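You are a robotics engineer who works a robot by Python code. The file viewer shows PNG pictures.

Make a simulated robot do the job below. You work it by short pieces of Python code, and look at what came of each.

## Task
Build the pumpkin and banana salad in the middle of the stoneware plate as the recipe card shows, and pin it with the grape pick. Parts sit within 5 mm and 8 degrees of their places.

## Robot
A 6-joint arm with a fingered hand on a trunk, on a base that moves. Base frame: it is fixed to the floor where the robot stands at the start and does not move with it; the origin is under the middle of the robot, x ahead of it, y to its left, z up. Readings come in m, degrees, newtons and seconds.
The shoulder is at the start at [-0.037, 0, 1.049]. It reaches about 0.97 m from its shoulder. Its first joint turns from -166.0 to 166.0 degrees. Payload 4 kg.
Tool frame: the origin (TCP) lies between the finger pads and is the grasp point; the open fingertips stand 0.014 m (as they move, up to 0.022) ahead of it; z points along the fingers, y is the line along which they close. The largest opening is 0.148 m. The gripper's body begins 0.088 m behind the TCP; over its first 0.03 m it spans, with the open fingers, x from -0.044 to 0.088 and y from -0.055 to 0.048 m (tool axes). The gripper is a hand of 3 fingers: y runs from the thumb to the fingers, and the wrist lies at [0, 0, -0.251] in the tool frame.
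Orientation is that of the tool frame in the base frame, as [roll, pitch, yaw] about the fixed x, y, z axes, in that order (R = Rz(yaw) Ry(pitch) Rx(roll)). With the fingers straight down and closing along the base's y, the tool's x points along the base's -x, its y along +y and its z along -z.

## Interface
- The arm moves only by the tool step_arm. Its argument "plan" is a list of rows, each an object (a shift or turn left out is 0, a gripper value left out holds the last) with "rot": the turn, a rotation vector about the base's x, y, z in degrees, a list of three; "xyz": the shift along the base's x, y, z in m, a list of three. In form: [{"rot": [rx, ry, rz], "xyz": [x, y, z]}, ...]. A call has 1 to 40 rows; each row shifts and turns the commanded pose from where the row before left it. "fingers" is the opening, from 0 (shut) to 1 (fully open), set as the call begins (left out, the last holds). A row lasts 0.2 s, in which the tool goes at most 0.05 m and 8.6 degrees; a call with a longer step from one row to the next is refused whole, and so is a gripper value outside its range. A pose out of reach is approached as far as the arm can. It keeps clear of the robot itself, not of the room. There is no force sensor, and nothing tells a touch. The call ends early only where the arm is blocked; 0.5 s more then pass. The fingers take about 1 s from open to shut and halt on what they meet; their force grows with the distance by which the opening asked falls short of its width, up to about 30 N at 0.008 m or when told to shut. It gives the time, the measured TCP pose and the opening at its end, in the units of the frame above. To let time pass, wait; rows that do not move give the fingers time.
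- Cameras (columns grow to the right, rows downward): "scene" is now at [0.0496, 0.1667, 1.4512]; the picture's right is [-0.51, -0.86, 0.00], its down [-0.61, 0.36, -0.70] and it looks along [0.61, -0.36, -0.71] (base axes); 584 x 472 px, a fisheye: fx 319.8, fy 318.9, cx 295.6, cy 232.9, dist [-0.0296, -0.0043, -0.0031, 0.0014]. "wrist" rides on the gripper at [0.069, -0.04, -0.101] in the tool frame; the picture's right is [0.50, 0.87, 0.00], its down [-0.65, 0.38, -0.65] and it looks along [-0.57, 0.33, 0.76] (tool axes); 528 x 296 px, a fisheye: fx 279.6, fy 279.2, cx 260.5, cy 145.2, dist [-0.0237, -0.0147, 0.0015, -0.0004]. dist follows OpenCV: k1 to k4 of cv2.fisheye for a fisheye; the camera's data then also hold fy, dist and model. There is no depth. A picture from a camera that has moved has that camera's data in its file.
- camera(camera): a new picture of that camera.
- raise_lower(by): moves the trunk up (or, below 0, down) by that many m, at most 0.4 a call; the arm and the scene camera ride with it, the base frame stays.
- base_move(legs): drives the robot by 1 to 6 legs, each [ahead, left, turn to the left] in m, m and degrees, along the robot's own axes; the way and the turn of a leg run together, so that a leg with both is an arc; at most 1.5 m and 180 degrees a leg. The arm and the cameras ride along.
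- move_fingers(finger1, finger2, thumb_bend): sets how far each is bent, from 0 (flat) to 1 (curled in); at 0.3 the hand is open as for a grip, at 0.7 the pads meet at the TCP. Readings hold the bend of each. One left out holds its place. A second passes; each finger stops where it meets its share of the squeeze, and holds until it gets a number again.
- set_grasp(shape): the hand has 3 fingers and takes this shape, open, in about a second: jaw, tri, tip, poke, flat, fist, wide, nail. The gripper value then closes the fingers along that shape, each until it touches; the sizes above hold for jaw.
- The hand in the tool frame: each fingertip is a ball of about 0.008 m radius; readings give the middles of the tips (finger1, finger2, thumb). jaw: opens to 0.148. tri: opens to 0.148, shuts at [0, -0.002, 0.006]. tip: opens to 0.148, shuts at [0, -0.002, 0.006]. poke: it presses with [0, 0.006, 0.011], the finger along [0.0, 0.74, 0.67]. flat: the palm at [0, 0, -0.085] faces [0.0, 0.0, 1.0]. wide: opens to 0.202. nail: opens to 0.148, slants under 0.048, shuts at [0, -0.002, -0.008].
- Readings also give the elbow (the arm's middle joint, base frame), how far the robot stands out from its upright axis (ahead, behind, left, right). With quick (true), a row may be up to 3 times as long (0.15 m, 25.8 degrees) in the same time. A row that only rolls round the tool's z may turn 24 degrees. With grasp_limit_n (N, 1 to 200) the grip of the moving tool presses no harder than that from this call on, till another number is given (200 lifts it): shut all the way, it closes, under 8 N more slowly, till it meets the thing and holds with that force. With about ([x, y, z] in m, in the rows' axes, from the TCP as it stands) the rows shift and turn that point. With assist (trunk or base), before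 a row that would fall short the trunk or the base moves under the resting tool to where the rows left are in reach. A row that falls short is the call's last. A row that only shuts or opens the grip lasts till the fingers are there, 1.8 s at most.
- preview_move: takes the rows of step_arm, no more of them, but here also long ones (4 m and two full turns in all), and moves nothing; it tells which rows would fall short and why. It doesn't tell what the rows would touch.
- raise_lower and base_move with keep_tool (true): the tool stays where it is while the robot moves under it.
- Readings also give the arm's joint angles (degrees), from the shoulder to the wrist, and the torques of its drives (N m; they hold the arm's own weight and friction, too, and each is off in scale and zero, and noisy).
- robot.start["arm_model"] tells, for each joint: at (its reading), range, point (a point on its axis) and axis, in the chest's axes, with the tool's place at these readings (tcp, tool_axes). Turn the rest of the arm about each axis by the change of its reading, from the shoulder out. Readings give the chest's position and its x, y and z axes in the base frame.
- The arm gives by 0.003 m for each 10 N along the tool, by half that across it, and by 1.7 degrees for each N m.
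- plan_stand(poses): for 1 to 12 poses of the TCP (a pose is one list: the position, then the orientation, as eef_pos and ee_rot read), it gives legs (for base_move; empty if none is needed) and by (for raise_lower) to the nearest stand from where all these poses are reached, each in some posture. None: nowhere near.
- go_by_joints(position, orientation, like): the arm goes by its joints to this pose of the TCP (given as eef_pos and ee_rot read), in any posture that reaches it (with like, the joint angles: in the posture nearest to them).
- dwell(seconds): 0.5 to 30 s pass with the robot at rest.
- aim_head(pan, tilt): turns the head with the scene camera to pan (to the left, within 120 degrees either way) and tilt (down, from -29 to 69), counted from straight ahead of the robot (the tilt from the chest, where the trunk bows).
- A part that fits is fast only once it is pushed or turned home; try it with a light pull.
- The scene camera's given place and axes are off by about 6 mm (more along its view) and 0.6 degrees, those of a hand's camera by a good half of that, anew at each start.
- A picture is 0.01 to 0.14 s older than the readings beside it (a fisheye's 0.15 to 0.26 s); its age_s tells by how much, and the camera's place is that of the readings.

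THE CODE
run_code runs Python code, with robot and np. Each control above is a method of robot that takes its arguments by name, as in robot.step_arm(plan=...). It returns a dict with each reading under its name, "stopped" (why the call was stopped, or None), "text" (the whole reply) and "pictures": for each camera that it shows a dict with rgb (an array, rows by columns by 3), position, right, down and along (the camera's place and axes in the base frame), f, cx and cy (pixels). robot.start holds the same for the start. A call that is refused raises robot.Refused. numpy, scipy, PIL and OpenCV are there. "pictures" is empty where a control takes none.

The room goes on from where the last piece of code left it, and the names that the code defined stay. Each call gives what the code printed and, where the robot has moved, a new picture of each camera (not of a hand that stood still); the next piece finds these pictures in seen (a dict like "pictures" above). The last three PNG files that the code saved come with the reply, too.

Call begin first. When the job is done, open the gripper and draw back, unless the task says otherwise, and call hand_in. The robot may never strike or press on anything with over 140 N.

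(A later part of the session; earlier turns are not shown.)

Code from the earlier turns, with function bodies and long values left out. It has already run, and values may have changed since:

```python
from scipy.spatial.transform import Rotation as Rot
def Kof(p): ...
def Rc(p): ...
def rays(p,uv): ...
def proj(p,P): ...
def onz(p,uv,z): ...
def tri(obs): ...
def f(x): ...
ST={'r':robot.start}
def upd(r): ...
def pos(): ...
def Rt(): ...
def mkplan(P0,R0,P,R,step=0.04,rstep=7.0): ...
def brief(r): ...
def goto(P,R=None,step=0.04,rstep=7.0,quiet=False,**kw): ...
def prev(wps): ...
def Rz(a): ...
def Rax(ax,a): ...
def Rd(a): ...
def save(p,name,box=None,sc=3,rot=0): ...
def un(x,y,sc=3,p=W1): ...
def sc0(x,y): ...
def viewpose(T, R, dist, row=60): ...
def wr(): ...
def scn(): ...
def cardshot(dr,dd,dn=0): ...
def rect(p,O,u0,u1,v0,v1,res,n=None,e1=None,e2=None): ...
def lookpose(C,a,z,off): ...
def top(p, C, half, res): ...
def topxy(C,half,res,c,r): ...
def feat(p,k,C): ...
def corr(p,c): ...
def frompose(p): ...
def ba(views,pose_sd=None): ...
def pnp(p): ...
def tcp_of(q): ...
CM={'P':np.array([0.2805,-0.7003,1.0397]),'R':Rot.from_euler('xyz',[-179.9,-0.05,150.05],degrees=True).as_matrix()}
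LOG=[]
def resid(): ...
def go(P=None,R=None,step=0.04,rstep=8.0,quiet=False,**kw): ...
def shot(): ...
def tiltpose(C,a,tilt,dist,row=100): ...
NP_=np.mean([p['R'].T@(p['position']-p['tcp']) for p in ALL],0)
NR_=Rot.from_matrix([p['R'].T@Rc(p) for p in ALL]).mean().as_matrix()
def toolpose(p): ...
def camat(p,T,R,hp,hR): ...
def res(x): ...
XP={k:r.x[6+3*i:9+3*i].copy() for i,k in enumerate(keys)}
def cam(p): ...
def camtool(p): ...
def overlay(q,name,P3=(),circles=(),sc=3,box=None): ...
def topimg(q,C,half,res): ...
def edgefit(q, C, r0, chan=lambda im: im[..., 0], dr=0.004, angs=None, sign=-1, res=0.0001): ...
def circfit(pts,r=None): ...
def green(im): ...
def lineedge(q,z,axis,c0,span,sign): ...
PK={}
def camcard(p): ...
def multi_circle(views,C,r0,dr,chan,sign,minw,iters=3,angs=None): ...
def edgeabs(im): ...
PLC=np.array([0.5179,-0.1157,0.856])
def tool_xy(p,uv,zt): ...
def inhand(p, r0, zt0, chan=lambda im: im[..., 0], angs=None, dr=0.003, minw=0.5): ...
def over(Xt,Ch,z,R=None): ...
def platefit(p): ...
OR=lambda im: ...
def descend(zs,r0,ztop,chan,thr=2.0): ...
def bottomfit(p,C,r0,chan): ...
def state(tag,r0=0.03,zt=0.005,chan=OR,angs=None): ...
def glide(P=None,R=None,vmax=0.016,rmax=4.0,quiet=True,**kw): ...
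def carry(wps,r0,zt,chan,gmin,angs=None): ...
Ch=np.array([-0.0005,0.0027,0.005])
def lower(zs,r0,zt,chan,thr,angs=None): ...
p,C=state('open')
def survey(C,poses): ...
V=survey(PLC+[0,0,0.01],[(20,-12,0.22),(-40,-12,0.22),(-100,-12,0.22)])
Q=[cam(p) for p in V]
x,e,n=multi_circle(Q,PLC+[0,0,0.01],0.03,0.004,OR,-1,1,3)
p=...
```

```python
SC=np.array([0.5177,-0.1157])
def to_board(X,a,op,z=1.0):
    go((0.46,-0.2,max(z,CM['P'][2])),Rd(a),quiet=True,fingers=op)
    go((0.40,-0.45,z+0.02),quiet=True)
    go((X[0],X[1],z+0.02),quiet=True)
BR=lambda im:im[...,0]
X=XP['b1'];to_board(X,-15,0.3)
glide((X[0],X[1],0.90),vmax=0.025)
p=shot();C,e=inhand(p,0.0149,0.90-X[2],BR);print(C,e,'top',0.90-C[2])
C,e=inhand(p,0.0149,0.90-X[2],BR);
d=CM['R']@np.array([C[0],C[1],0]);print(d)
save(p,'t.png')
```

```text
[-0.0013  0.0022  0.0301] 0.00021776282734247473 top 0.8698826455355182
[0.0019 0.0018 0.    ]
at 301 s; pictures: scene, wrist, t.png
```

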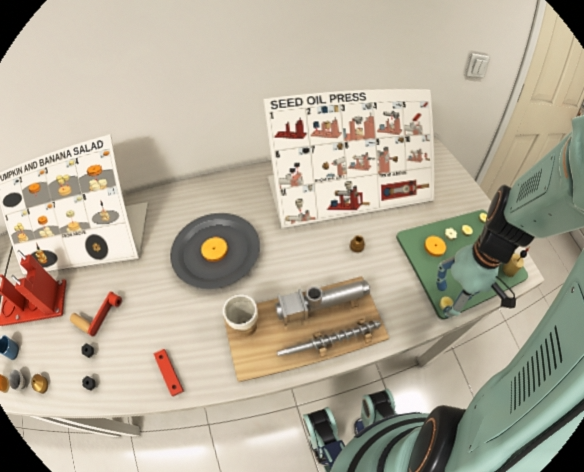

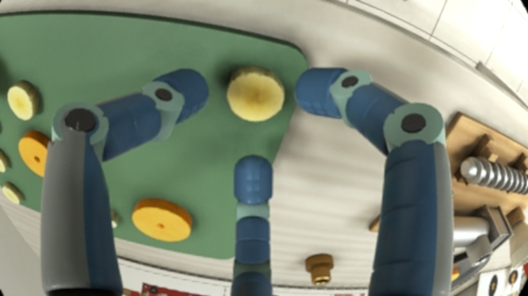

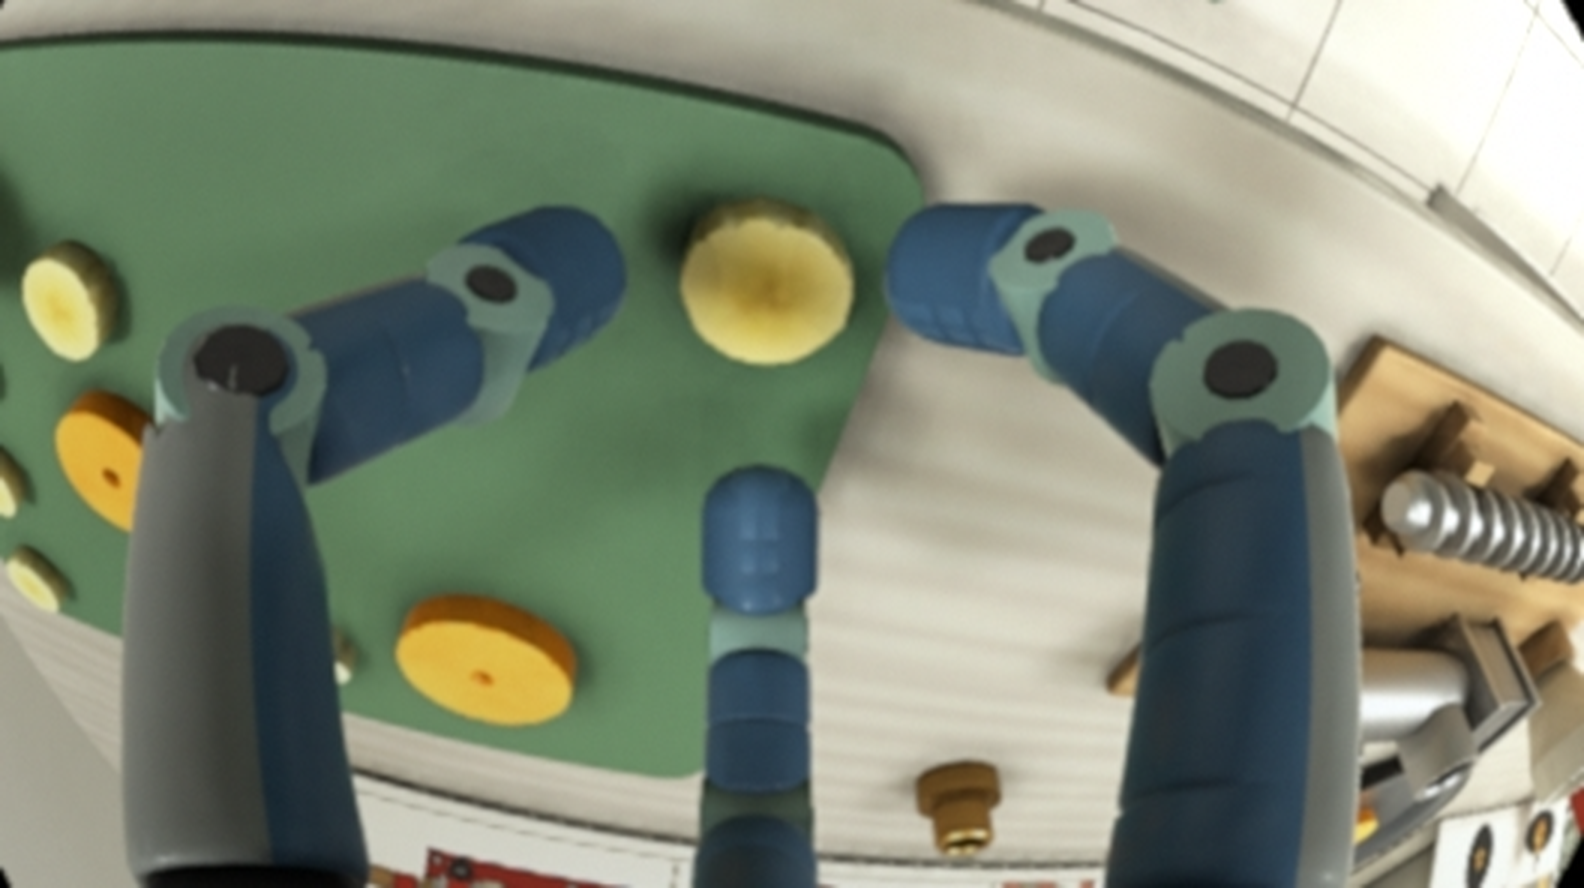

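```python
for P,a,b in LOG[-12:]: print(P.round(4),a.round(1),b.round(2))
glide((X[0]+d[0],X[1]+d[1],0.882),vmax=0.008)
p,C=state('pre',0.0149,0.012,BR)
p,C=lower([0.879,0.877,0.876,0.875,0.874],0.0149,0.007,BR,1.0)
```

```text
[ 0.5174 -0.1184  0.873 ] [ 0.5  1.3 -0.3] [ 0.   0.1 -0.1]
[ 0.5174 -0.1184  0.872 ] [-0.8 -0.  -0.7] [ 0.   0.1 -0.1]
[ 0.5174 -0.1184  0.871 ] [-0.8 -0.   0. ] [-0.   0.  -0.1]
[ 0.5174 -0.1184  0.8718] [-0.8 -0.  -0.7] [ 0.   0.1 -0.1]
[ 0.5174 -0.1184  0.9118] [-1.4  0.1 -1.5] [ 0.   0.1 -0.1]
[ 0.5096 -0.1319  0.9593] [-0.4  0.1 -1.7] [0.14 0.4  0.1 ]
[ 0.4997 -0.1166  0.9593] [ 0.1  1.5 -2.7] [ 0.28 -0.07 -0.1 ]
[ 0.5081 -0.1004  0.9593] [-0.1 -0.3 -0.8] [ 0.17  0.2  -0.31]
[ 0.46 -0.2   1.  ] [-3.1 -0.4 -1.8] [ 0.19 -0.05 -0.  ]
[ 0.4  -0.45  1.02] [-4.   0.7 -3. ] [ 0.22  0.04 -0.1 ]
[ 0.2432 -0.5619  1.02  ] [-1.  -1.6 -1.5] [ 0.36 -0.2  -0.1 ]
[ 0.2432 -0.5619  0.9   ] [-1.7 -0.5 -1.2] [ 0.12  0.07 -0.1 ]
pre t 302.7 C [ 0.39 -0.78 11.7 ] 0.21 gap 0.0455 r [30.  30.1 30.6] z [6.4 6.2 6.1] -14.78 -3.04
0.879 t 304.0 C [-0.11 -0.67  8.51] 0.25 gap 0.0455 r [30.  30.1 30.6] z [6.4 6.2 6.1] -15.32 -3.13
0.877 t 305.0 C [-0.11 -0.56  6.68] 0.22 gap 0.0455 r [30.  30.1 30.6] z [6.4 6.2 6.1] -15.07 -2.84
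0.876 t 306.0 C [-0.12 -0.52  6.23] 0.24 gap 0.0457 r [30.  30.1 30.6] z [6.4 6.2 6.1] -14.02 -2.82
at 306 s; pictures: scene, wrist
```

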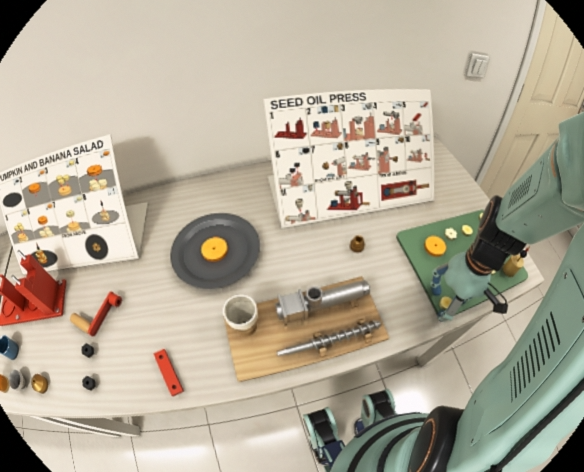

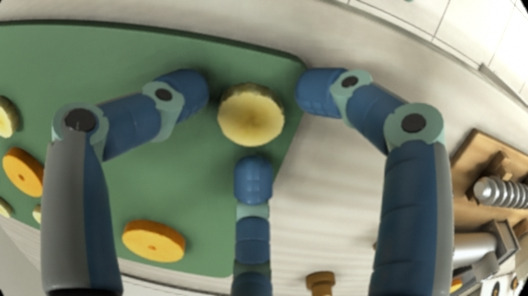

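```python
upd(robot.step_arm(plan=[{}],fingers=0.0,grasp_limit_n=2));p,C=state('F2',0.0149,0.006,BR)
save(p,'t0.png',box=(150,40,370,220),sc=5)
glide(CM['P']+[0,0,0.006],vmax=0.004)
for i in range(2):
    p,C=state('rest',0.0149,0.006,BR);robot.dwell(seconds=2)
for i in range(2):
    upd(robot.step_arm(plan=[{'xyz':[0.015,0,0]},{'xyz':[-0.015,0,0]}]*2));p,C=state('shake',0.0149,0.006,BR)
save(p,'t.png',box=(150,40,370,220),sc=5)
```

```text
F2 t 307.8 C [-2.07  1.54  7.74] 0.21 gap 0.0284 r [20.5 21.7 22.4] z [6.3 5.9 6.3] -13.99 -2.66
rest t 309.7 C [-2.24  1.62  7.94] 0.21 gap 0.0284 r [20.5 21.7 22.4] z [6.3 5.9 6.3] -13.89 -3.28
rest t 312.2 C [-2.26  1.63  7.95] 0.21 gap 0.0284 r [20.5 21.7 22.4] z [6.3 5.9 6.3] -14.49 -3.23
shake t 316.0 C [-2.26  1.64  7.98] 0.22 gap 0.0284 r [20.5 21.7 22.4] z [6.3 5.9 6.3] -14.32 -3.39
shake t 317.7 C [-2.3   1.66  8.03] 0.19 gap 0.0284 r [20.5 21.7 22.4] z [6.3 5.9 6.3] -13.89 -3.21
at 318 s; pictures: scene, wrist, t0.png, t.png
```

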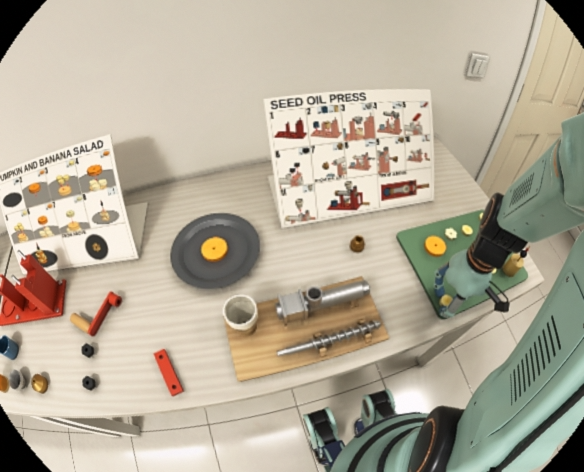

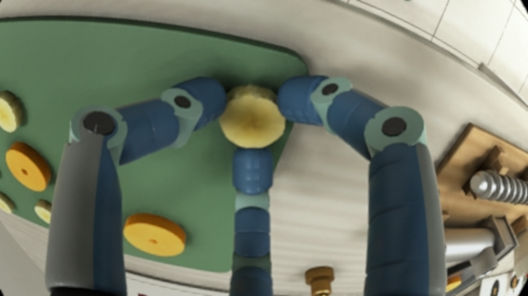

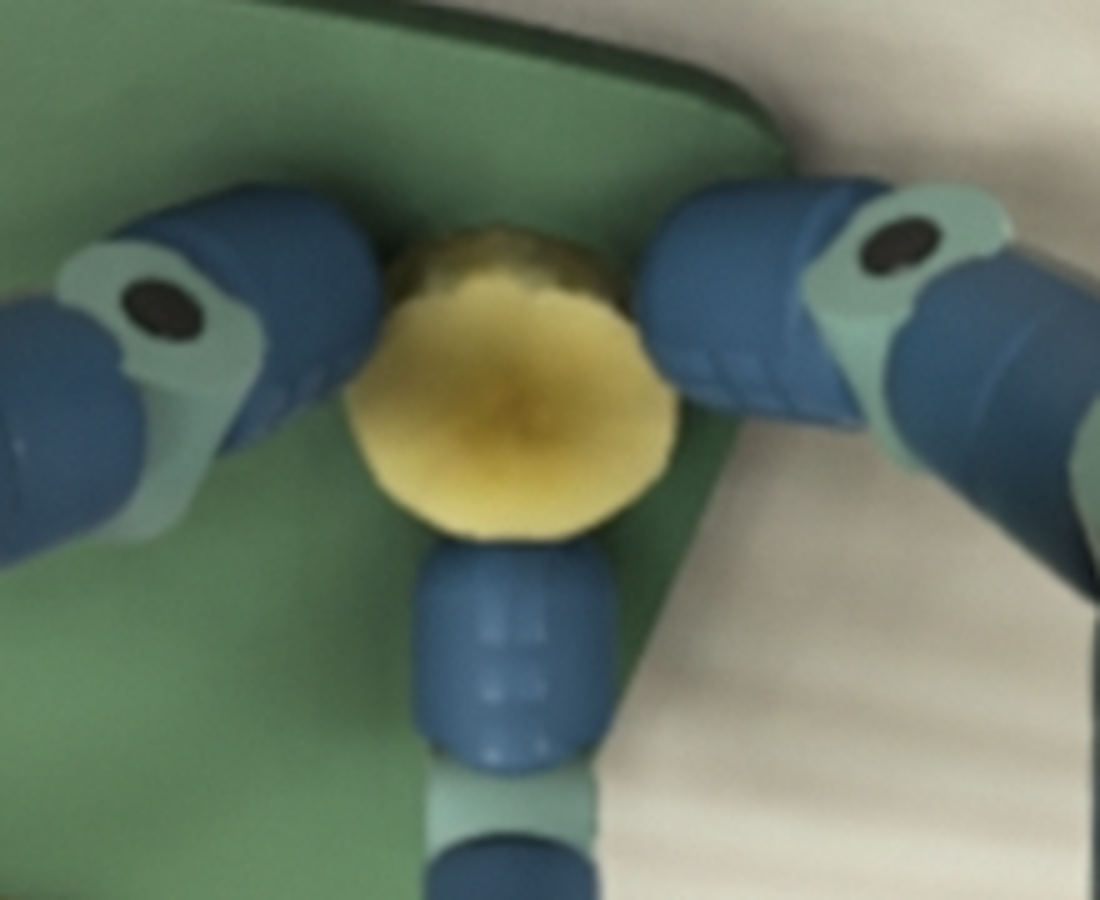

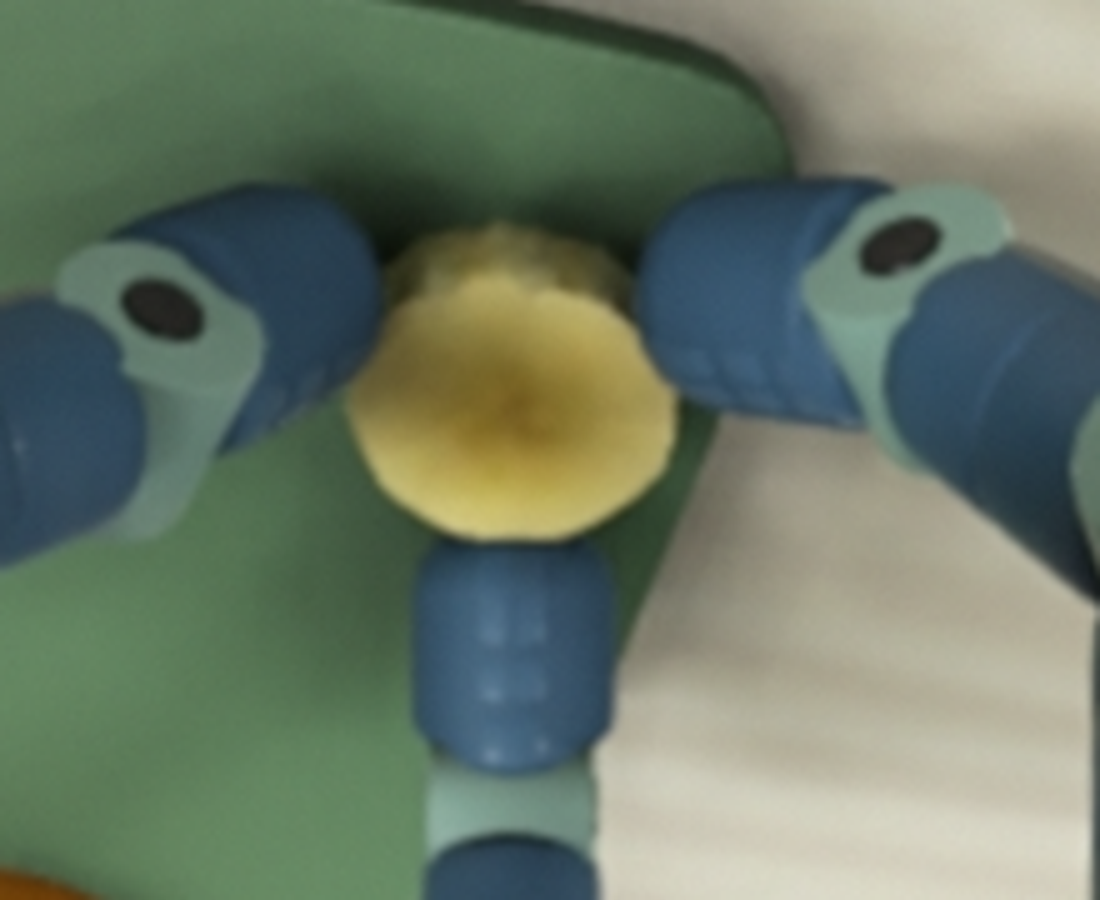

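```python
def inhand2(p,r0,C0,chan,tips=None,dr=0.003):
    # xy of a held disc with its top height known; rim parts behind the near fingers are left out
    qt=camtool(p);C=np.array(C0,float)
    angs=[a for a in range(0,360,4) if min(abs((a-b+180)%360-180) for b in (30,270))>np.degrees(0.0085/r0)]
    for it in range(2):
        pt,w=edgefit(qt,C,r0,chan,dr if it==0 else 0.0015,angs=angs);x,e=circfit(pt[w>0.3*np.median(w)],r0);C[:2]=x[:2]
    return C,e
def state2(tag,r0,C0,chan):
    p=shot();C,e=inhand2(p,r0,C0,chan);t=p['tips'];tq=ST['r']['joint torques']
    print(tag,'t',ST['r']['clock'],'C',(C*1000).round(2),round(e*1000,2),'gap',ST['r']['finger_gap'],'r',(np.hypot(t[:,0],t[:,1])*1000).round(1),'res',resid()[0].round(1),tq[1]);return p,C
def sync(p,g=0.5):
    R2=Rc(p)@NR_.T;T2=p['position']-R2@NP_
    CM['P']=CM['P']+g*(0.5*(p['tcp']+T2)-CM['P'])
def carry2(wps,r0,C,chan,gmin):
    for w in wps:
        P,R=w if len(w)==2 else (w,None)
        glide(P,R);p,C=state2(str(np.round(P,3)),r0,C,chan);sync(p,0.4)
        if ST['r']['finger_gap']<gmin: raise RuntimeError('lost')
    return p,C
def ring(ang,r=0.020,dx=0,dy=0): return SC+r*np.array([np.cos(np.radians(ang)),np.sin(np.radians(ang))])+[dx,dy]
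p,C=state2('x',0.0149,[-0.001,0.001,0.0062],BR)
T=ring(60,dx=0.0005)
p,C=carry2([(CM['P'][0],CM['P'][1],0.925),(0.44,-0.48,0.925),(0.455,-0.25,0.925),tuple(over(T,C,0.915))],0.0149,C,BR,0.02)
glide(over(T,C,0.890),vmax=0.01);p,C=state2('h',0.0149,C,BR)
q=cam(p);print(circfit(edgefit(q,[*SC,0.8665],0.03,OR,0.003)[0],0.03))
Tp,Rp=toolpose(p);print('banana at',Tp+Rp@C,'target',T)
overlay(q,'t.png',[[*SC,0.8665]],[([*SC,0.8665],0.03),([*T,0.8755],0.015),(Tp+Rp@C,0.015)],sc=5,box=(130,20,390,220))
```

```text
x t 318.2 C [-0.76  0.88  6.2 ] 0.19 gap 0.0284 r [20.5 21.7 22.4] res [-1.2  0.3 -0.6] -14.61
[ 0.245 -0.56   0.925] t 320.2 C [-0.96  1.    6.2 ] 0.2 gap 0.0295 r [21.9 21.1 22.5] res [-1.9  0.1  0.5] -12.61
[ 0.44  -0.48   0.925] t 324.4 C [-0.94  0.6   6.2 ] 0.23 gap 0.0285 r [21.3 22.3 21.4] res [-1.1  0.1 -0.7] -23.11
[ 0.455 -0.25   0.925] t 328.9 C [-0.88  0.59  6.2 ] 0.26 gap 0.0281 r [21.3 21.9 22.4] res [-1.1 -1.3 -1. ] -24.71
[ 0.527 -0.099  0.915] t 332.5 C [-1.03  0.5   6.2 ] 0.19 gap 0.0281 r [20.3 21.9 22.4] res [-0.1  1.5 -0.8] -32.66
h t 334.5 C [-1.02  0.48  6.2 ] 0.2 gap 0.0281 r [20.3 21.9 22.4] res [-0.7 -1.1  0.9] -32.44
(array([ 0.5175, -0.1149,  0.0301]), np.float64(0.0008109817209983727))
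banana at [ 0.5282 -0.0986  0.8842] target [ 0.5282 -0.0984]
at 335 s; pictures: scene, wrist, t.png
```

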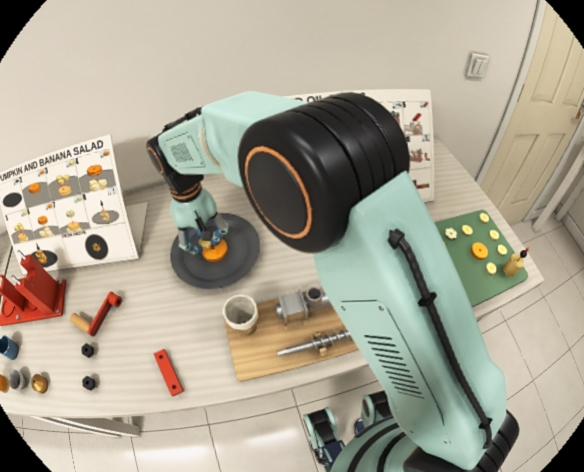

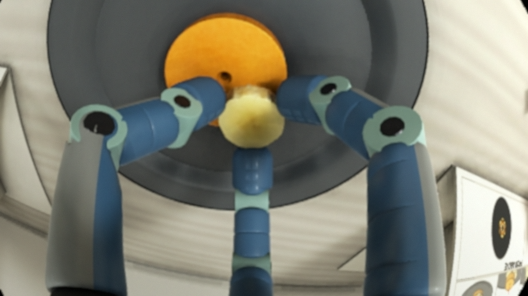

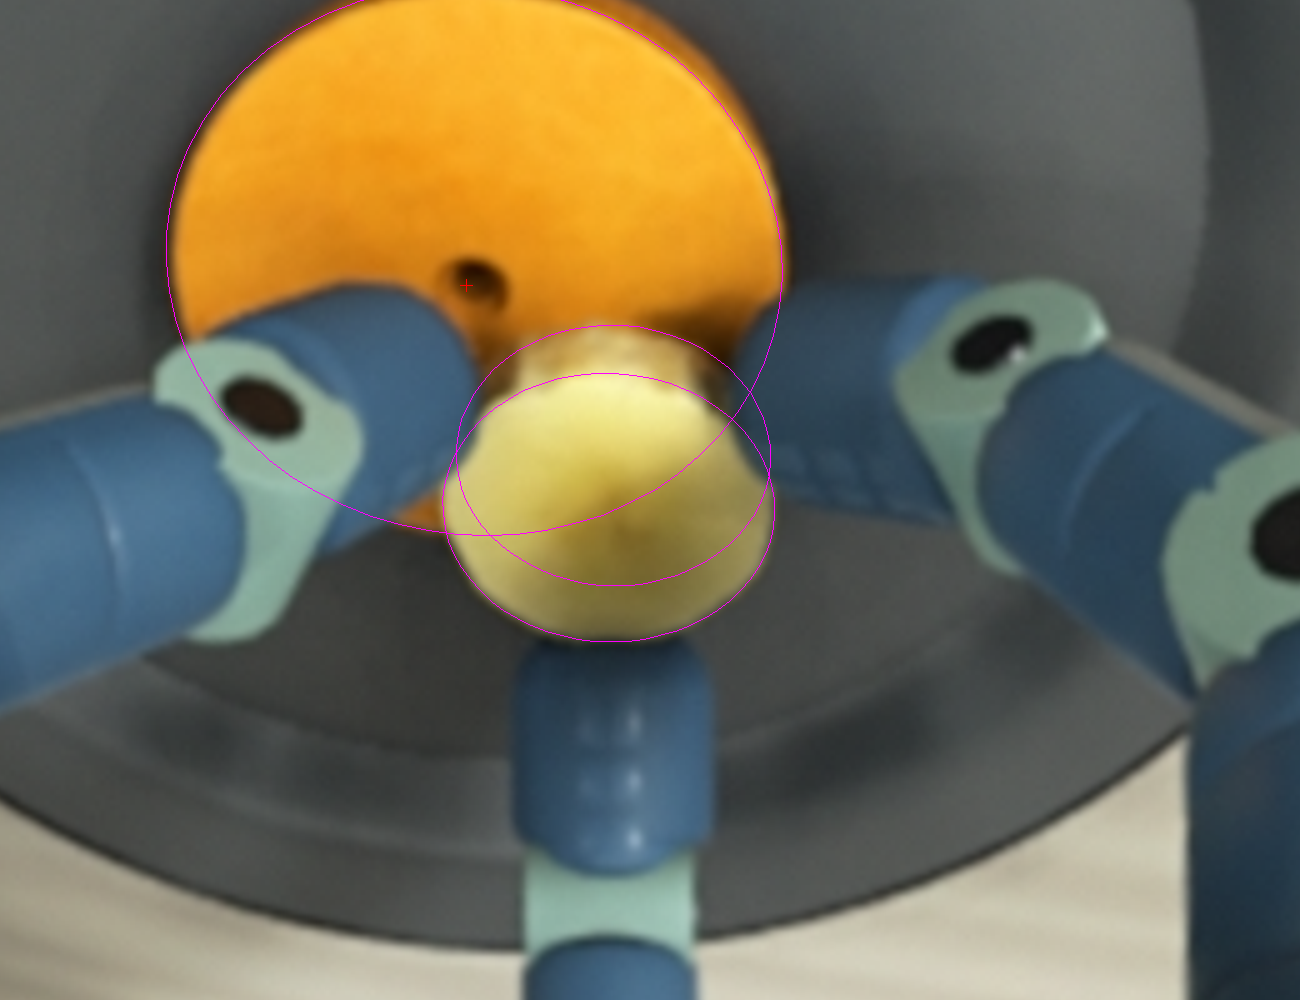

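```python
def lower2(zs,r0,C,chan,thr):
    t0=None
    for z in zs:
        glide((CM['P'][0],CM['P'][1],z),vmax=0.008);p,C=state2(str(round(z,4)),r0,C,chan);tq=ST['r']['joint torques']
        t0=tq[1] if t0 is None else min(t0,tq[1])
        if tq[1]-t0>thr: break
    return p,C,tq[1]-t0
glide(CM['P']+[0,0.0006,0])
p,C,dt=lower2([0.885,0.883,0.8823,0.8816,0.8809,0.8802,0.8795],0.0149,C,BR,0.9)
glide(CM['P']+[0,0,0.0004+dt/2300])
upd(robot.step_arm(plan=[{}],fingers=0.25));p,C2=state2('open',0.0149,C,BR)
glide(CM['P']+[0,0,0.03],vmax=0.008)
upd(robot.step_arm(plan=[{}],fingers=0.6))
glide(CM['P']+[0,0,0.02]);p=shot();q=cam(p)
BL=lambda im:im[...,2]+im[...,1]
def ringstate(p,pts,z,base,rb,zb):
    q=cam(p);pt,w=edgefit(q,[*base,zb],rb,OR,0.003);b,e=circfit(pt[w>np.percentile(w,40)],rb);out=[]
    for T in pts:
        C=np.array([*T,z])
        for dr in (0.005,0.002):
            pt,w=edgefit(q,C,0.0149,BL,dr);x,e=circfit(pt,0.0149);C[:2]=x[:2]
        d=(C[:2]-b[:2]);out.append(C.copy())
        print('banana',C.round(4),'rel',(d*1000).round(1),'r %.1f ang %.1f'%(np.hypot(*d)*1000,np.degrees(np.arctan2(d[1],d[0]))),'fit',round(e*1000,2))
    print('base',b[:2])
    overlay(q,'t.png',[[*b[:2],zb]],[([*b[:2],zb],rb)]+[(c,0.0149) for c in out],sc=5,box=(140,0,380,190))
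    return out,b[:2]
ringstate(p,[T],0.8755,SC,0.03,0.8665)
```

```text
0.885 t 336.5 C [-1.    0.49  6.2 ] 0.19 gap 0.0281 r [20.3 21.9 22.4] res [0.4 1.2 0.1] -32.64
0.883 t 337.6 C [-1.06  0.75  6.2 ] 0.21 gap 0.0287 r [21.6 21.9 22.4] res [ 1.  -0.2 -2. ] -32.76
0.8823 t 338.5 C [-1.06  0.76  6.2 ] 0.2 gap 0.0287 r [21.6 21.9 22.4] res [-0.5 -0.9  0.7] -32.32
0.8816 t 339.3 C [-1.08  0.76  6.2 ] 0.2 gap 0.0288 r [21.6 21.9 22.4] res [-1. -0.  0.] -31.81
open t 341.2 C [-0.3   0.42  6.2 ] 0.17 gap 0.0365 r [26.6 25.3 25.9] res [ 0.  -0.3 -1. ] -32.46
banana [ 0.5277 -0.0975  0.8755] rel [10.6 17.7] r 20.6 ang 59.2 fit 0.2
base [ 0.5171 -0.1152]
at 346 s; pictures: scene, wrist, t.png
```

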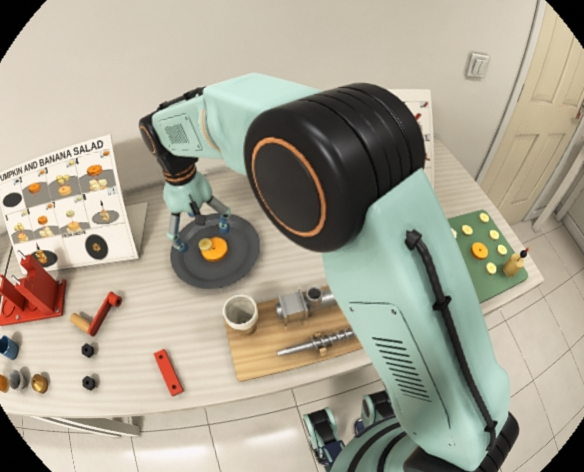

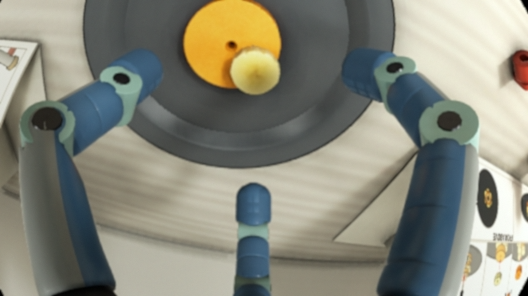

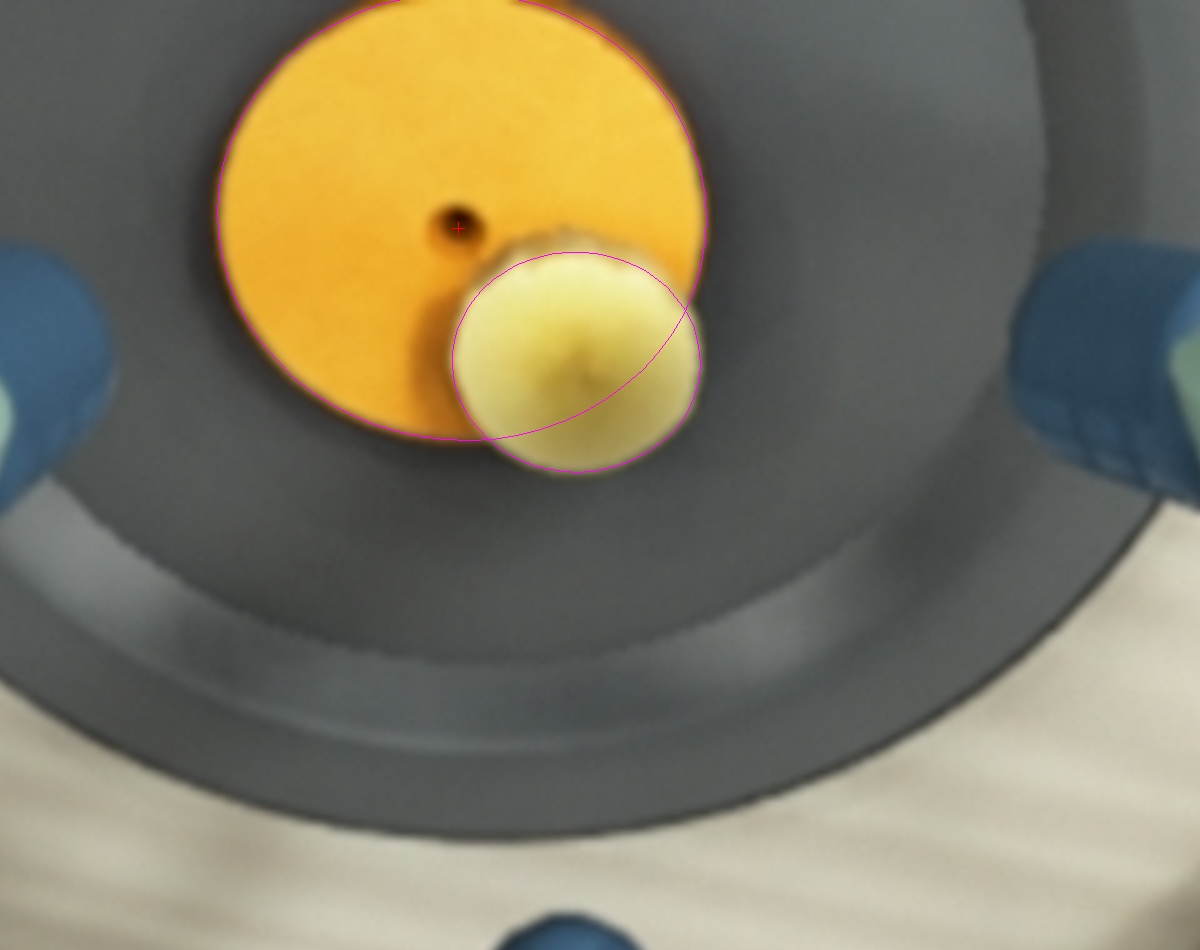

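```python
RAD={'PM':0.0265,'PS':0.023,'FL':0.017,**{'b%d'%i:0.015 for i in range(1,7)}}
LEFT={'PM','PS','FL','b2','b3','b4','b5','b6'}
def clear(k,a,op):
    rt=op*0.074+0.008;out=[]
    for da in (30,150,270):
        u=np.array([np.cos(np.radians(a+da)),np.sin(np.radians(a+da))])
        t=XP[k][:2]+rt*u
        for j in LEFT-{k}: out.append((np.linalg.norm(t-XP[j][:2])-0.010-RAD[j],j))
        for s,z in [(0,0),(0.012,0.02),(0.027,0.045)]: out.append((np.linalg.norm(t+s*u-PK['hole'][:2])-0.011-0.02,'holder'))
        out.append((np.linalg.norm(t+0.03*u-PK['grape'][:2])-0.011-0.009,'pick'))
    u=np.array([np.cos(np.radians(a+210)),np.sin(np.radians(a+210))])
    for s in (0.04,0.06,0.08,0.1): out.append((np.linalg.norm(XP[k][:2]+s*u-PK['top'][:2])-0.03,'cam-pick'))
    return min(out)
for k in ['b2','b3','b4','b5','b6']:
    print(k,[(a,round(clear(k,a,0.3)[0]*1000)) for a in range(-210,31,15)])
def pick(k,a,op,r0,chan,F,ztool,off=(0,0),close=True):
    X=XP[k];print('clear',clear(k,a,op))
    glide((CM['P'][0],CM['P'][1],max(CM['P'][2],0.97)),vmax=0.03)
    go((0.45,-0.25,1.0),Rd(a),quiet=True,fingers=op)
    go((0.40,-0.5,1.02),quiet=True)
    glide((X[0],X[1],1.02),vmax=0.04)
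    glide((X[0],X[1],0.90),vmax=0.025);p=shot();sync(p,0.7)
    C,e=inhand(p,r0,CM['P'][2]-X[2],chan);d=CM['R']@np.array([C[0]-off[0],C[1]-off[1],0]);print('seen',C,e,'top',CM['P'][2]-C[2])
    assert np.linalg.norm(d)<0.012 and e<0.0005
    glide((CM['P'][0]+d[0],CM['P'][1]+d[1],0.881),vmax=0.008)
    p,C,dt=lower2([0.878,0.877,0.8763,0.8756,0.8749,0.8742,0.8735],r0,[off[0],off[1],ztool],chan,0.9)
    if not close: return p,C
    upd(robot.step_arm(plan=[{}],fingers=0.0,grasp_limit_n=F));p,C=state2('shut',r0,C,chan)
    glide(CM['P']+[0,0,0.008],vmax=0.004);p,C=state2('lift',r0,C,chan)
    return p,C
p,C=pick('b6',0,0.3,0.0149,BR,2,0.0062)
save(p,'t.png',box=(150,40,370,220),sc=5)
```

```text
b2 [(-210, 13), (-195, 8), (-180, 1), (-165, -5), (-150, -19), (-135, -23), (-120, -9), (-105, 6), (-90, 13), (-75, 8), (-60, 1), (-45, -5), (-30, -19), (-15, -23), (0, -9), (15, -5), (30, -20)]
b3 [(-210, -21), (-195, -6), (-180, -1), (-165, -5), (-150, -5), (-135, 0), (-120, -11), (-105, -26), (-90, -21), (-75, -6), (-60, -10), (-45, -25), (-30, -19), (-15, -4), (0, -11), (15, -26), (30, -21)]
b4 [(-210, -5), (-195, 0), (-180, 7), (-165, 5), (-150, 4), (-135, 6), (-120, -1), (-105, -5), (-90, -5), (-75, 0), (-60, 7), (-45, -17), (-30, -11), (-15, 6), (0, -1), (15, -5), (30, -5)]
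b5 [(-210, 4), (-195, 8), (-180, 14), (-165, 21), (-150, 23), (-135, 15), (-120, 9), (-105, 5), (-90, 4), (-75, 8), (-60, 14), (-45, 21), (-30, 23), (-15, 15), (0, 9), (15, 5), (30, 4)]
b6 [(-210, 3), (-195, -2), (-180, -3), (-165, 0), (-150, 6), (-135, 14), (-120, 9), (-105, 4), (-90, 3), (-75, -2), (-60, -3), (-45, 0), (-30, 6), (-15, 14), (0, 9), (15, 4), (30, 3)]
clear (np.float64(0.00908086208219637), 'PS')
seen [-0.0015  0.0006  0.032 ] 0.00016975030785608934 top 0.8680363513937923
0.878 t 358.5 C [ 1.88 -1.44  6.2 ] 0.21 gap 0.0439 r [30.  30.3 32. ] res [ 0.7 -1.  -0.3] -28.5
0.877 t 359.4 C [ 1.5  -0.97  6.2 ] 0.28 gap 0.0439 r [30.  30.3 32. ] res [-0.4 -0.8 -1.3] -29.03
0.8763 t 360.4 C [ 1.01 -0.5   6.2 ] 0.26 gap 0.0439 r [30.  30.3 32. ] res [ 1.2 -0.8 -0.8] -28.66
0.8756 t 361.5 C [ 0.94 -0.28  6.2 ] 0.25 gap 0.044 r [30.  30.3 32. ] res [ 1.3 -0.9 -0.4] -27.37
shut t 362.7 C [1.35 0.89 6.2 ] 0.29 gap 0.0238 r [24.2 20.7 19.2] res [ 0.8 -1.1 -0.1] -26.68
lift t 364.7 C [0.54 1.83 6.2 ] 0.25 gap 0.0246 r [24.2 20.8 19.2] res [ 0.4 -0.5 -0.5] -28.28
at 365 s; pictures: scene, wrist, t.png
```

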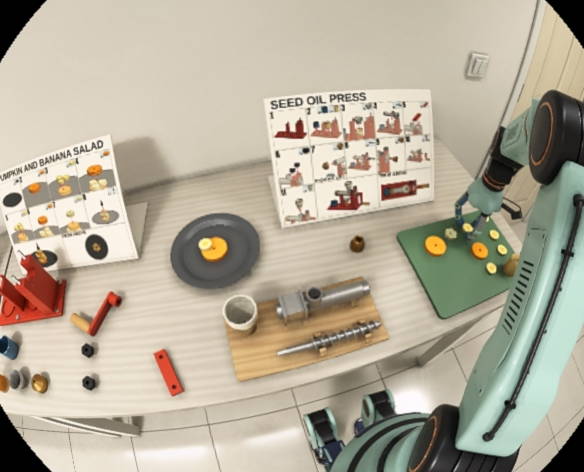

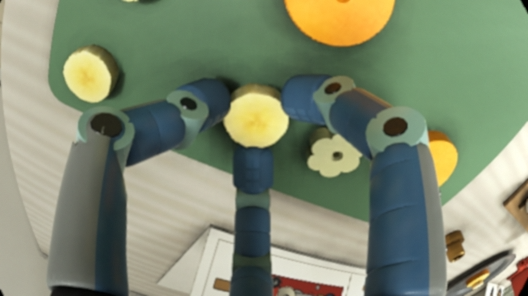

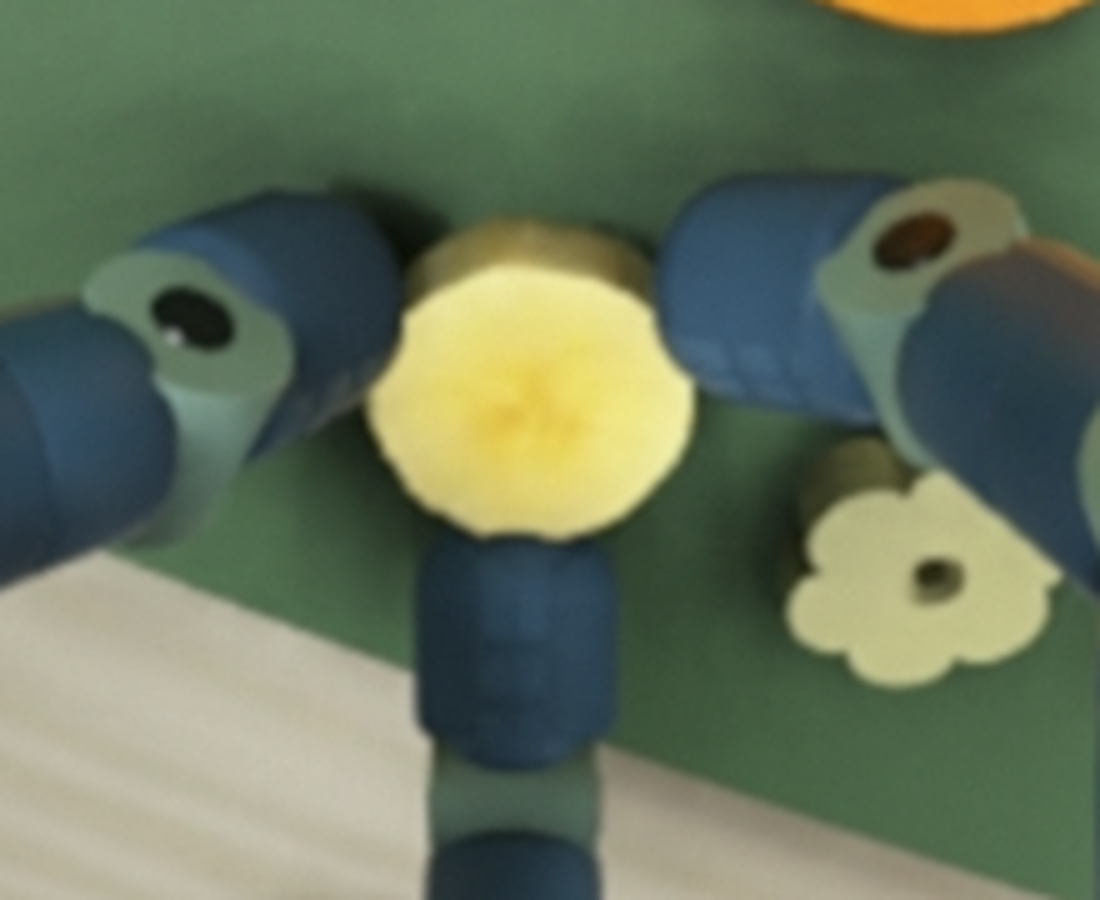

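```python
def bring(T,R,C,r0,chan,gmin,zh):
    wps=[(CM['P'][0],CM['P'][1],0.93)]
    if CM['P'][1]<-0.6: wps.append((0.43,-0.56,0.93))
    wps+=[((0.455,-0.27,max(0.93,zh+0.03)),R)]
    p,C=carry2(wps,r0,C,chan,gmin)
    p,C=carry2([tuple(over(T,C,zh+0.03))],r0,C,chan,gmin)
    glide(over(T,C,zh),vmax=0.01);p,C=state2('hover',r0,C,chan)
    return p,C
def hoverview(p,C,T,r0,ztop,others,base,rb,zb):
    q=cam(p);pt,w=edgefit(q,[*base,zb],rb,OR,0.003);b,e=circfit(pt[w>np.percentile(w,50)],rb)
    Tp,Rp=toolpose(p);H=Tp+Rp@C
    err=(H[:2]-b[:2])-(np.array(T)-base)
    print('base seen',b[:2],round(e*1000,2),'held',H,'error rel. to base mm',(err*1000).round(1))
    overlay(q,'t.png',[[*b[:2],zb]],[([*b[:2],zb],rb),(H,r0)]+[([*(o[:2]-base+b[:2]),ztop],0.015) for o in others],sc=5,box=(130,20,390,220))
    return err
T=ring(-60,dx=0.0005)
p,C=bring(T,Rd(0),C,0.0149,BR,0.018,0.894)
err=hoverview(p,C,T,0.0149,0.8755,[SC+[0.0106,0.0177]],SC,0.03,0.8665)
```

```text
[ 0.403 -0.726  0.93 ] t 366.9 C [0.27 1.65 6.2 ] 0.26 gap 0.0246 r [24.2 20.8 19.2] res [ 0.5 -0.5 -1.5] -27.77
[ 0.43 -0.56  0.93] t 370.4 C [0.22 1.55 6.2 ] 0.21 gap 0.0246 r [24.2 20.8 19.2] res [ 1.1 -1.6  0. ] -23.16
[ 0.455 -0.27   0.93 ] t 375.8 C [0.06 1.8  6.2 ] 0.21 gap 0.0246 r [24.2 21.3 19.2] res [0.6 0.7 0.5] -23.63
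[ 0.528 -0.135  0.924] t 379.3 C [0.52 1.9  6.2 ] 0.31 gap 0.0246 r [24.2 21.3 19.2] res [-0.4  0.5  1.9] -31.12
hover t 381.4 C [0.42 1.95 6.2 ] 0.31 gap 0.0246 r [24.2 21.3 19.2] res [ 0.7  0.3 -0.3] -31.61
base seen [ 0.5173 -0.1156] 0.24 held [ 0.5285 -0.1329  0.8875] error rel. to base mm [0.6 0. ]
at 381 s; pictures: scene, wrist, t.png
```

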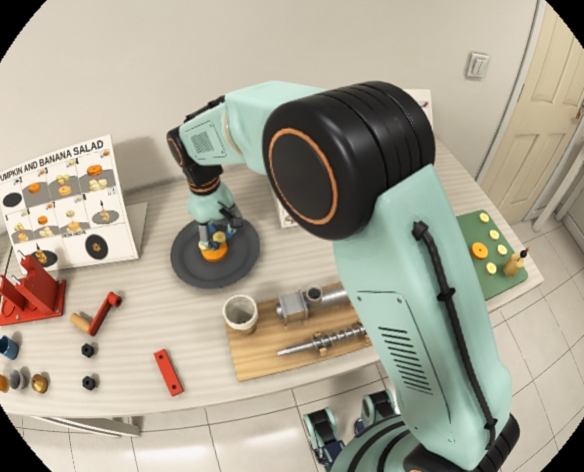

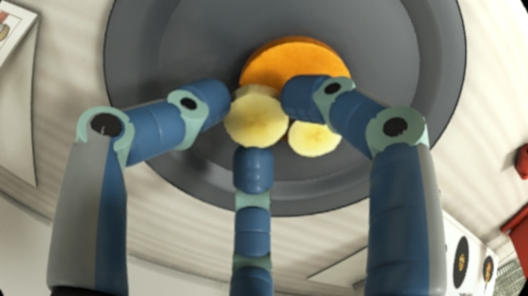

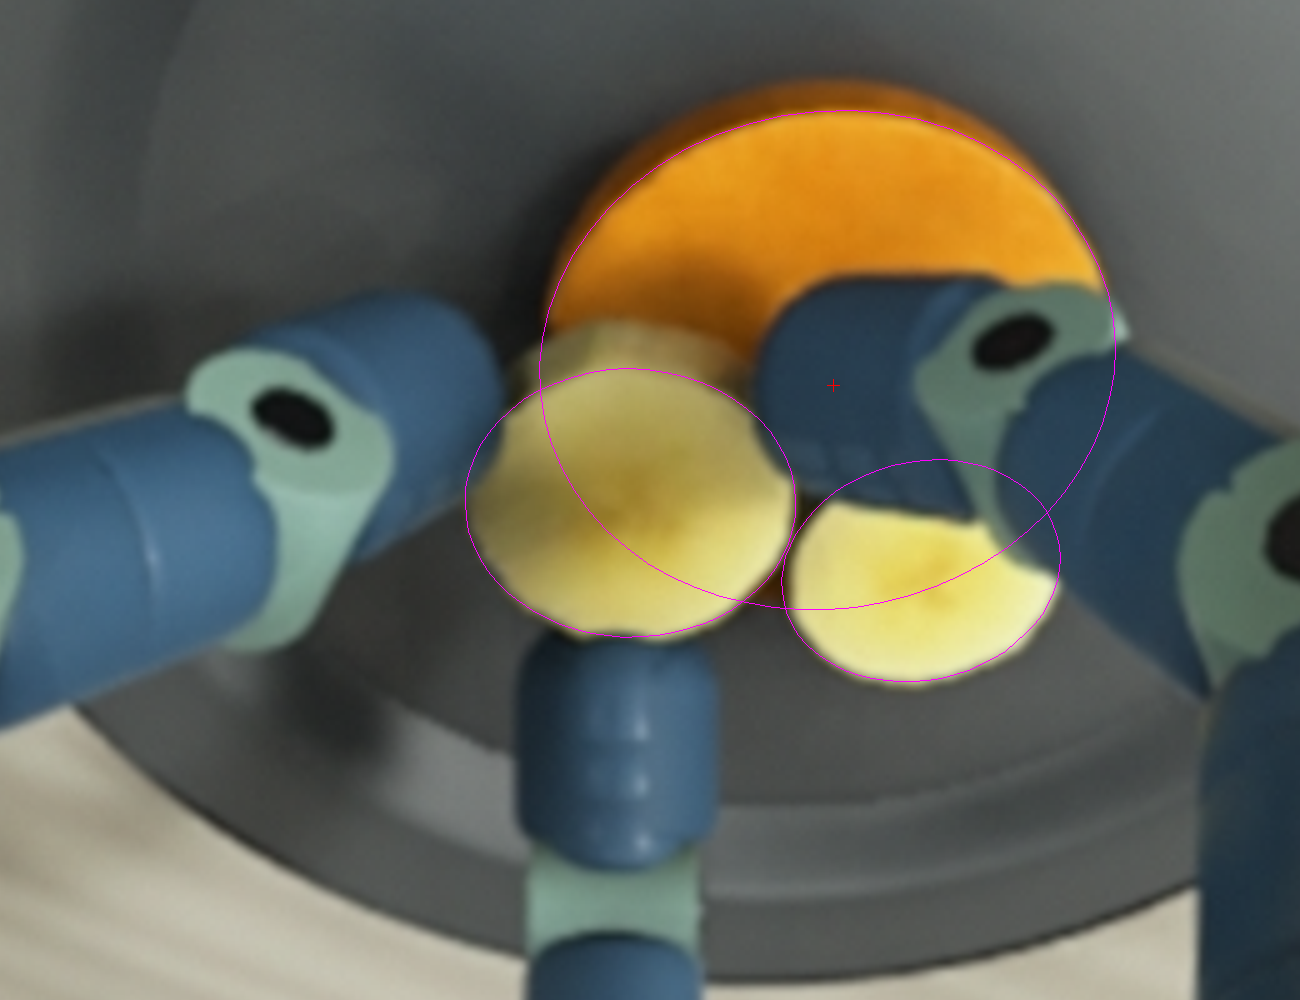

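```python
def setdown(C,r0,chan,zc,op,thr=0.9):
    p,C,dt=lower2([zc+0.004,zc+0.002,zc+0.001,zc+0.0003,zc-0.0004,zc-0.0011,zc-0.0018,zc-0.0025],r0,C,chan,thr)
    print('touch at',CM['P'][2]+dt/2300)
    glide(CM['P']+[0,0,0.0003+dt/2300])
    if op is None: return p,C
    upd(robot.step_arm(plan=[{}],fingers=op));p,C2=state2('open',r0,C,chan)
    return p,C2
def leave():
    glide(CM['P']+[0,0,0.03],vmax=0.008)
    upd(robot.step_arm(plan=[{}],fingers=0.7))
    u=CM['R']@np.array([0.866,-0.5,0])
    P=np.array([*SC,CM['P'][2]+0.015])+u*0.025
    glide(P);return shot()
glide(CM['P']-[*err,0])
setdown(C,0.0149,BR,0.8817,0.25)
p=leave()
R1s,b=ringstate(p,[ring(60),ring(-60)],0.8755,SC,0.03,0.8665)
```

```text
0.8857 t 383.5 C [0.35 1.91 6.2 ] 0.28 gap 0.0246 r [24.2 21.3 19.2] res [ 0.6 -0.5  0.2] -31.93
0.8837 t 384.5 C [0.35 1.93 6.2 ] 0.3 gap 0.0246 r [24.2 21.3 19.2] res [-0.4 -0.6  0.9] -31.87
0.8827 t 385.5 C [0.35 1.94 6.2 ] 0.28 gap 0.0246 r [24.2 21.3 19.2] res [ 0.   0.1 -0.6] -31.47
0.882 t 386.5 C [0.35 1.92 6.2 ] 0.28 gap 0.0246 r [24.2 21.3 19.2] res [ 0.7  0.6 -1.5] -31.51
0.8813 t 387.3 C [0.34 1.94 6.2 ] 0.31 gap 0.0246 r [24.2 21.3 19.2] res [ 0.7  0.6 -0.7] -31.36
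0.8806 t 388.2 C [0.25 1.95 6.2 ] 0.29 gap 0.0247 r [22.2 21.3 19.2] res [ 0.6  0.7 -0.4] -29.91
touch at 0.8814782608695653
open t 390.0 C [0.32 1.38 6.2 ] 0.34 gap 0.0377 r [26.9 26.2 26.3] res [ 0.6  0.6 -1.3] -31.34
banana [ 0.528  -0.0971  0.8755] rel [10.7 18.1] r 21.0 ang 59.3 fit 0.19
banana [ 0.528  -0.1333  0.8755] rel [ 10.7 -18.1] r 21.1 ang -59.3 fit 0.21
base [ 0.5173 -0.1152]
at 395 s; pictures: scene, wrist, t.png
```

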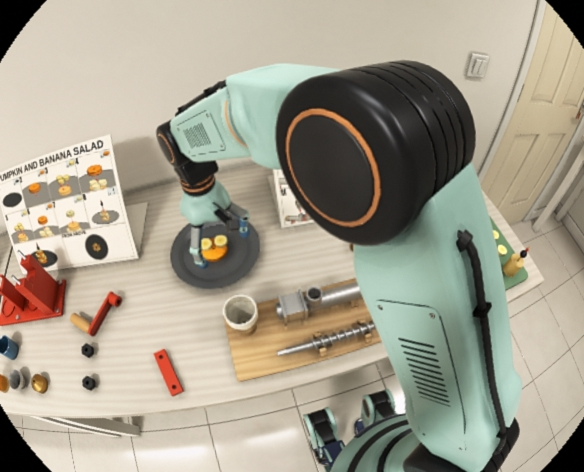

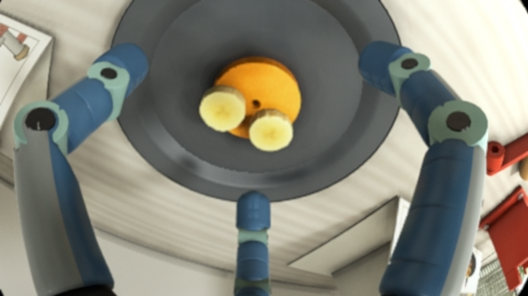

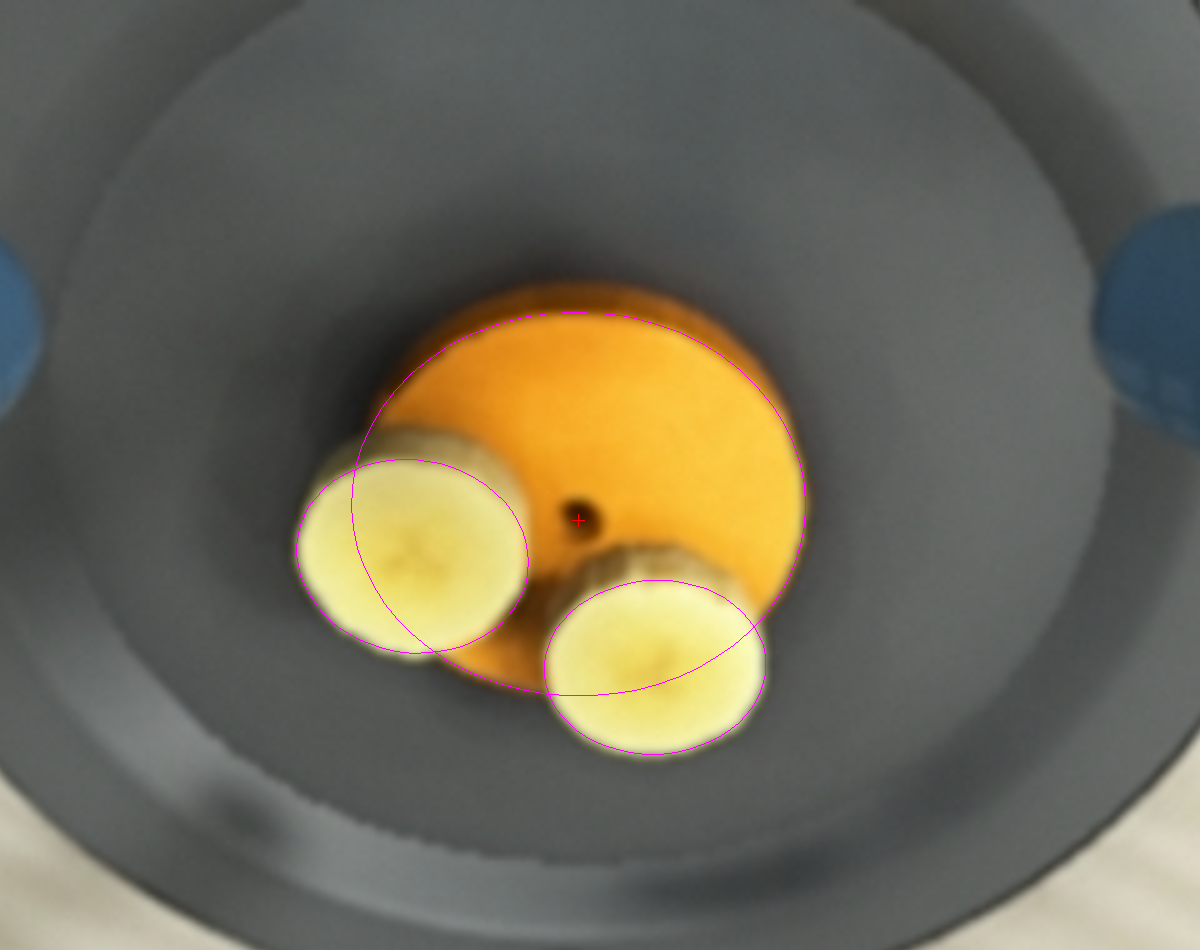

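```python
LEFT.discard('b6')
p,C=pick('b5',-45,0.32,0.0149,BR,2,0.0062,off=(0,0.0065),close=False)
def bend(r): return 0.3+(0.082-r)/0.185
r=upd(robot.move_fingers(finger1=bend(0.0245),finger2=bend(0.0245)));print(r['bend'],r['stopped']);p,C=state2('f12',0.0149,C,BR)
r=upd(robot.move_fingers(thumb_bend=bend(0.012)));print(r['bend'],r['stopped']);p,C=state2('thumb',0.0149,C,BR)
save(p,'t.png',box=(150,40,370,220),sc=5)
```

```text
clear (np.float64(0.02106742950278287), 'b4')
seen [-0.0012  0.0009  0.0325] 0.00021540980251986887 top 0.8673063695159559
0.878 t 408.1 C [2.74 4.66 6.2 ] 0.12 gap 0.0469 r [31.2 32.8 30.8] res [ 1.5 -1.4 -0.3] -33.36
0.877 t 409.1 C [2.12 5.09 6.2 ] 0.15 gap 0.0469 r [31.2 32.8 30.8] res [-0.5 -0.7 -0.2] -32.49
0.8763 t 410.1 C [1.3 5.6 6.2] 0.21 gap 0.0469 r [31.2 32.8 30.8] res [ 1.4  0.  -0.3] -32.76
0.8756 t 411.1 C [0.77 5.92 6.2 ] 0.15 gap 0.0478 r [31.2 32.  30.8] res [ 0.5 -0.3 -0.3] -31.37
[0.59, 0.59, 0.57] None
f12 t 412.8 C [0.57 6.03 6.2 ] 0.15 gap 0.0361 r [27.8 27.9 30.8] res [ 0.5 -0.3 -0.5] -32.61
[0.61, 0.61, 0.59] None
thumb t 414.7 C [-0.56  5.01  6.2 ] 0.15 gap 0.0298 r [25.4 23.9 26.2] res [ 0.5 -0.3 -0.5] -32.69
at 415 s; pictures: scene, wrist, t.png
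```

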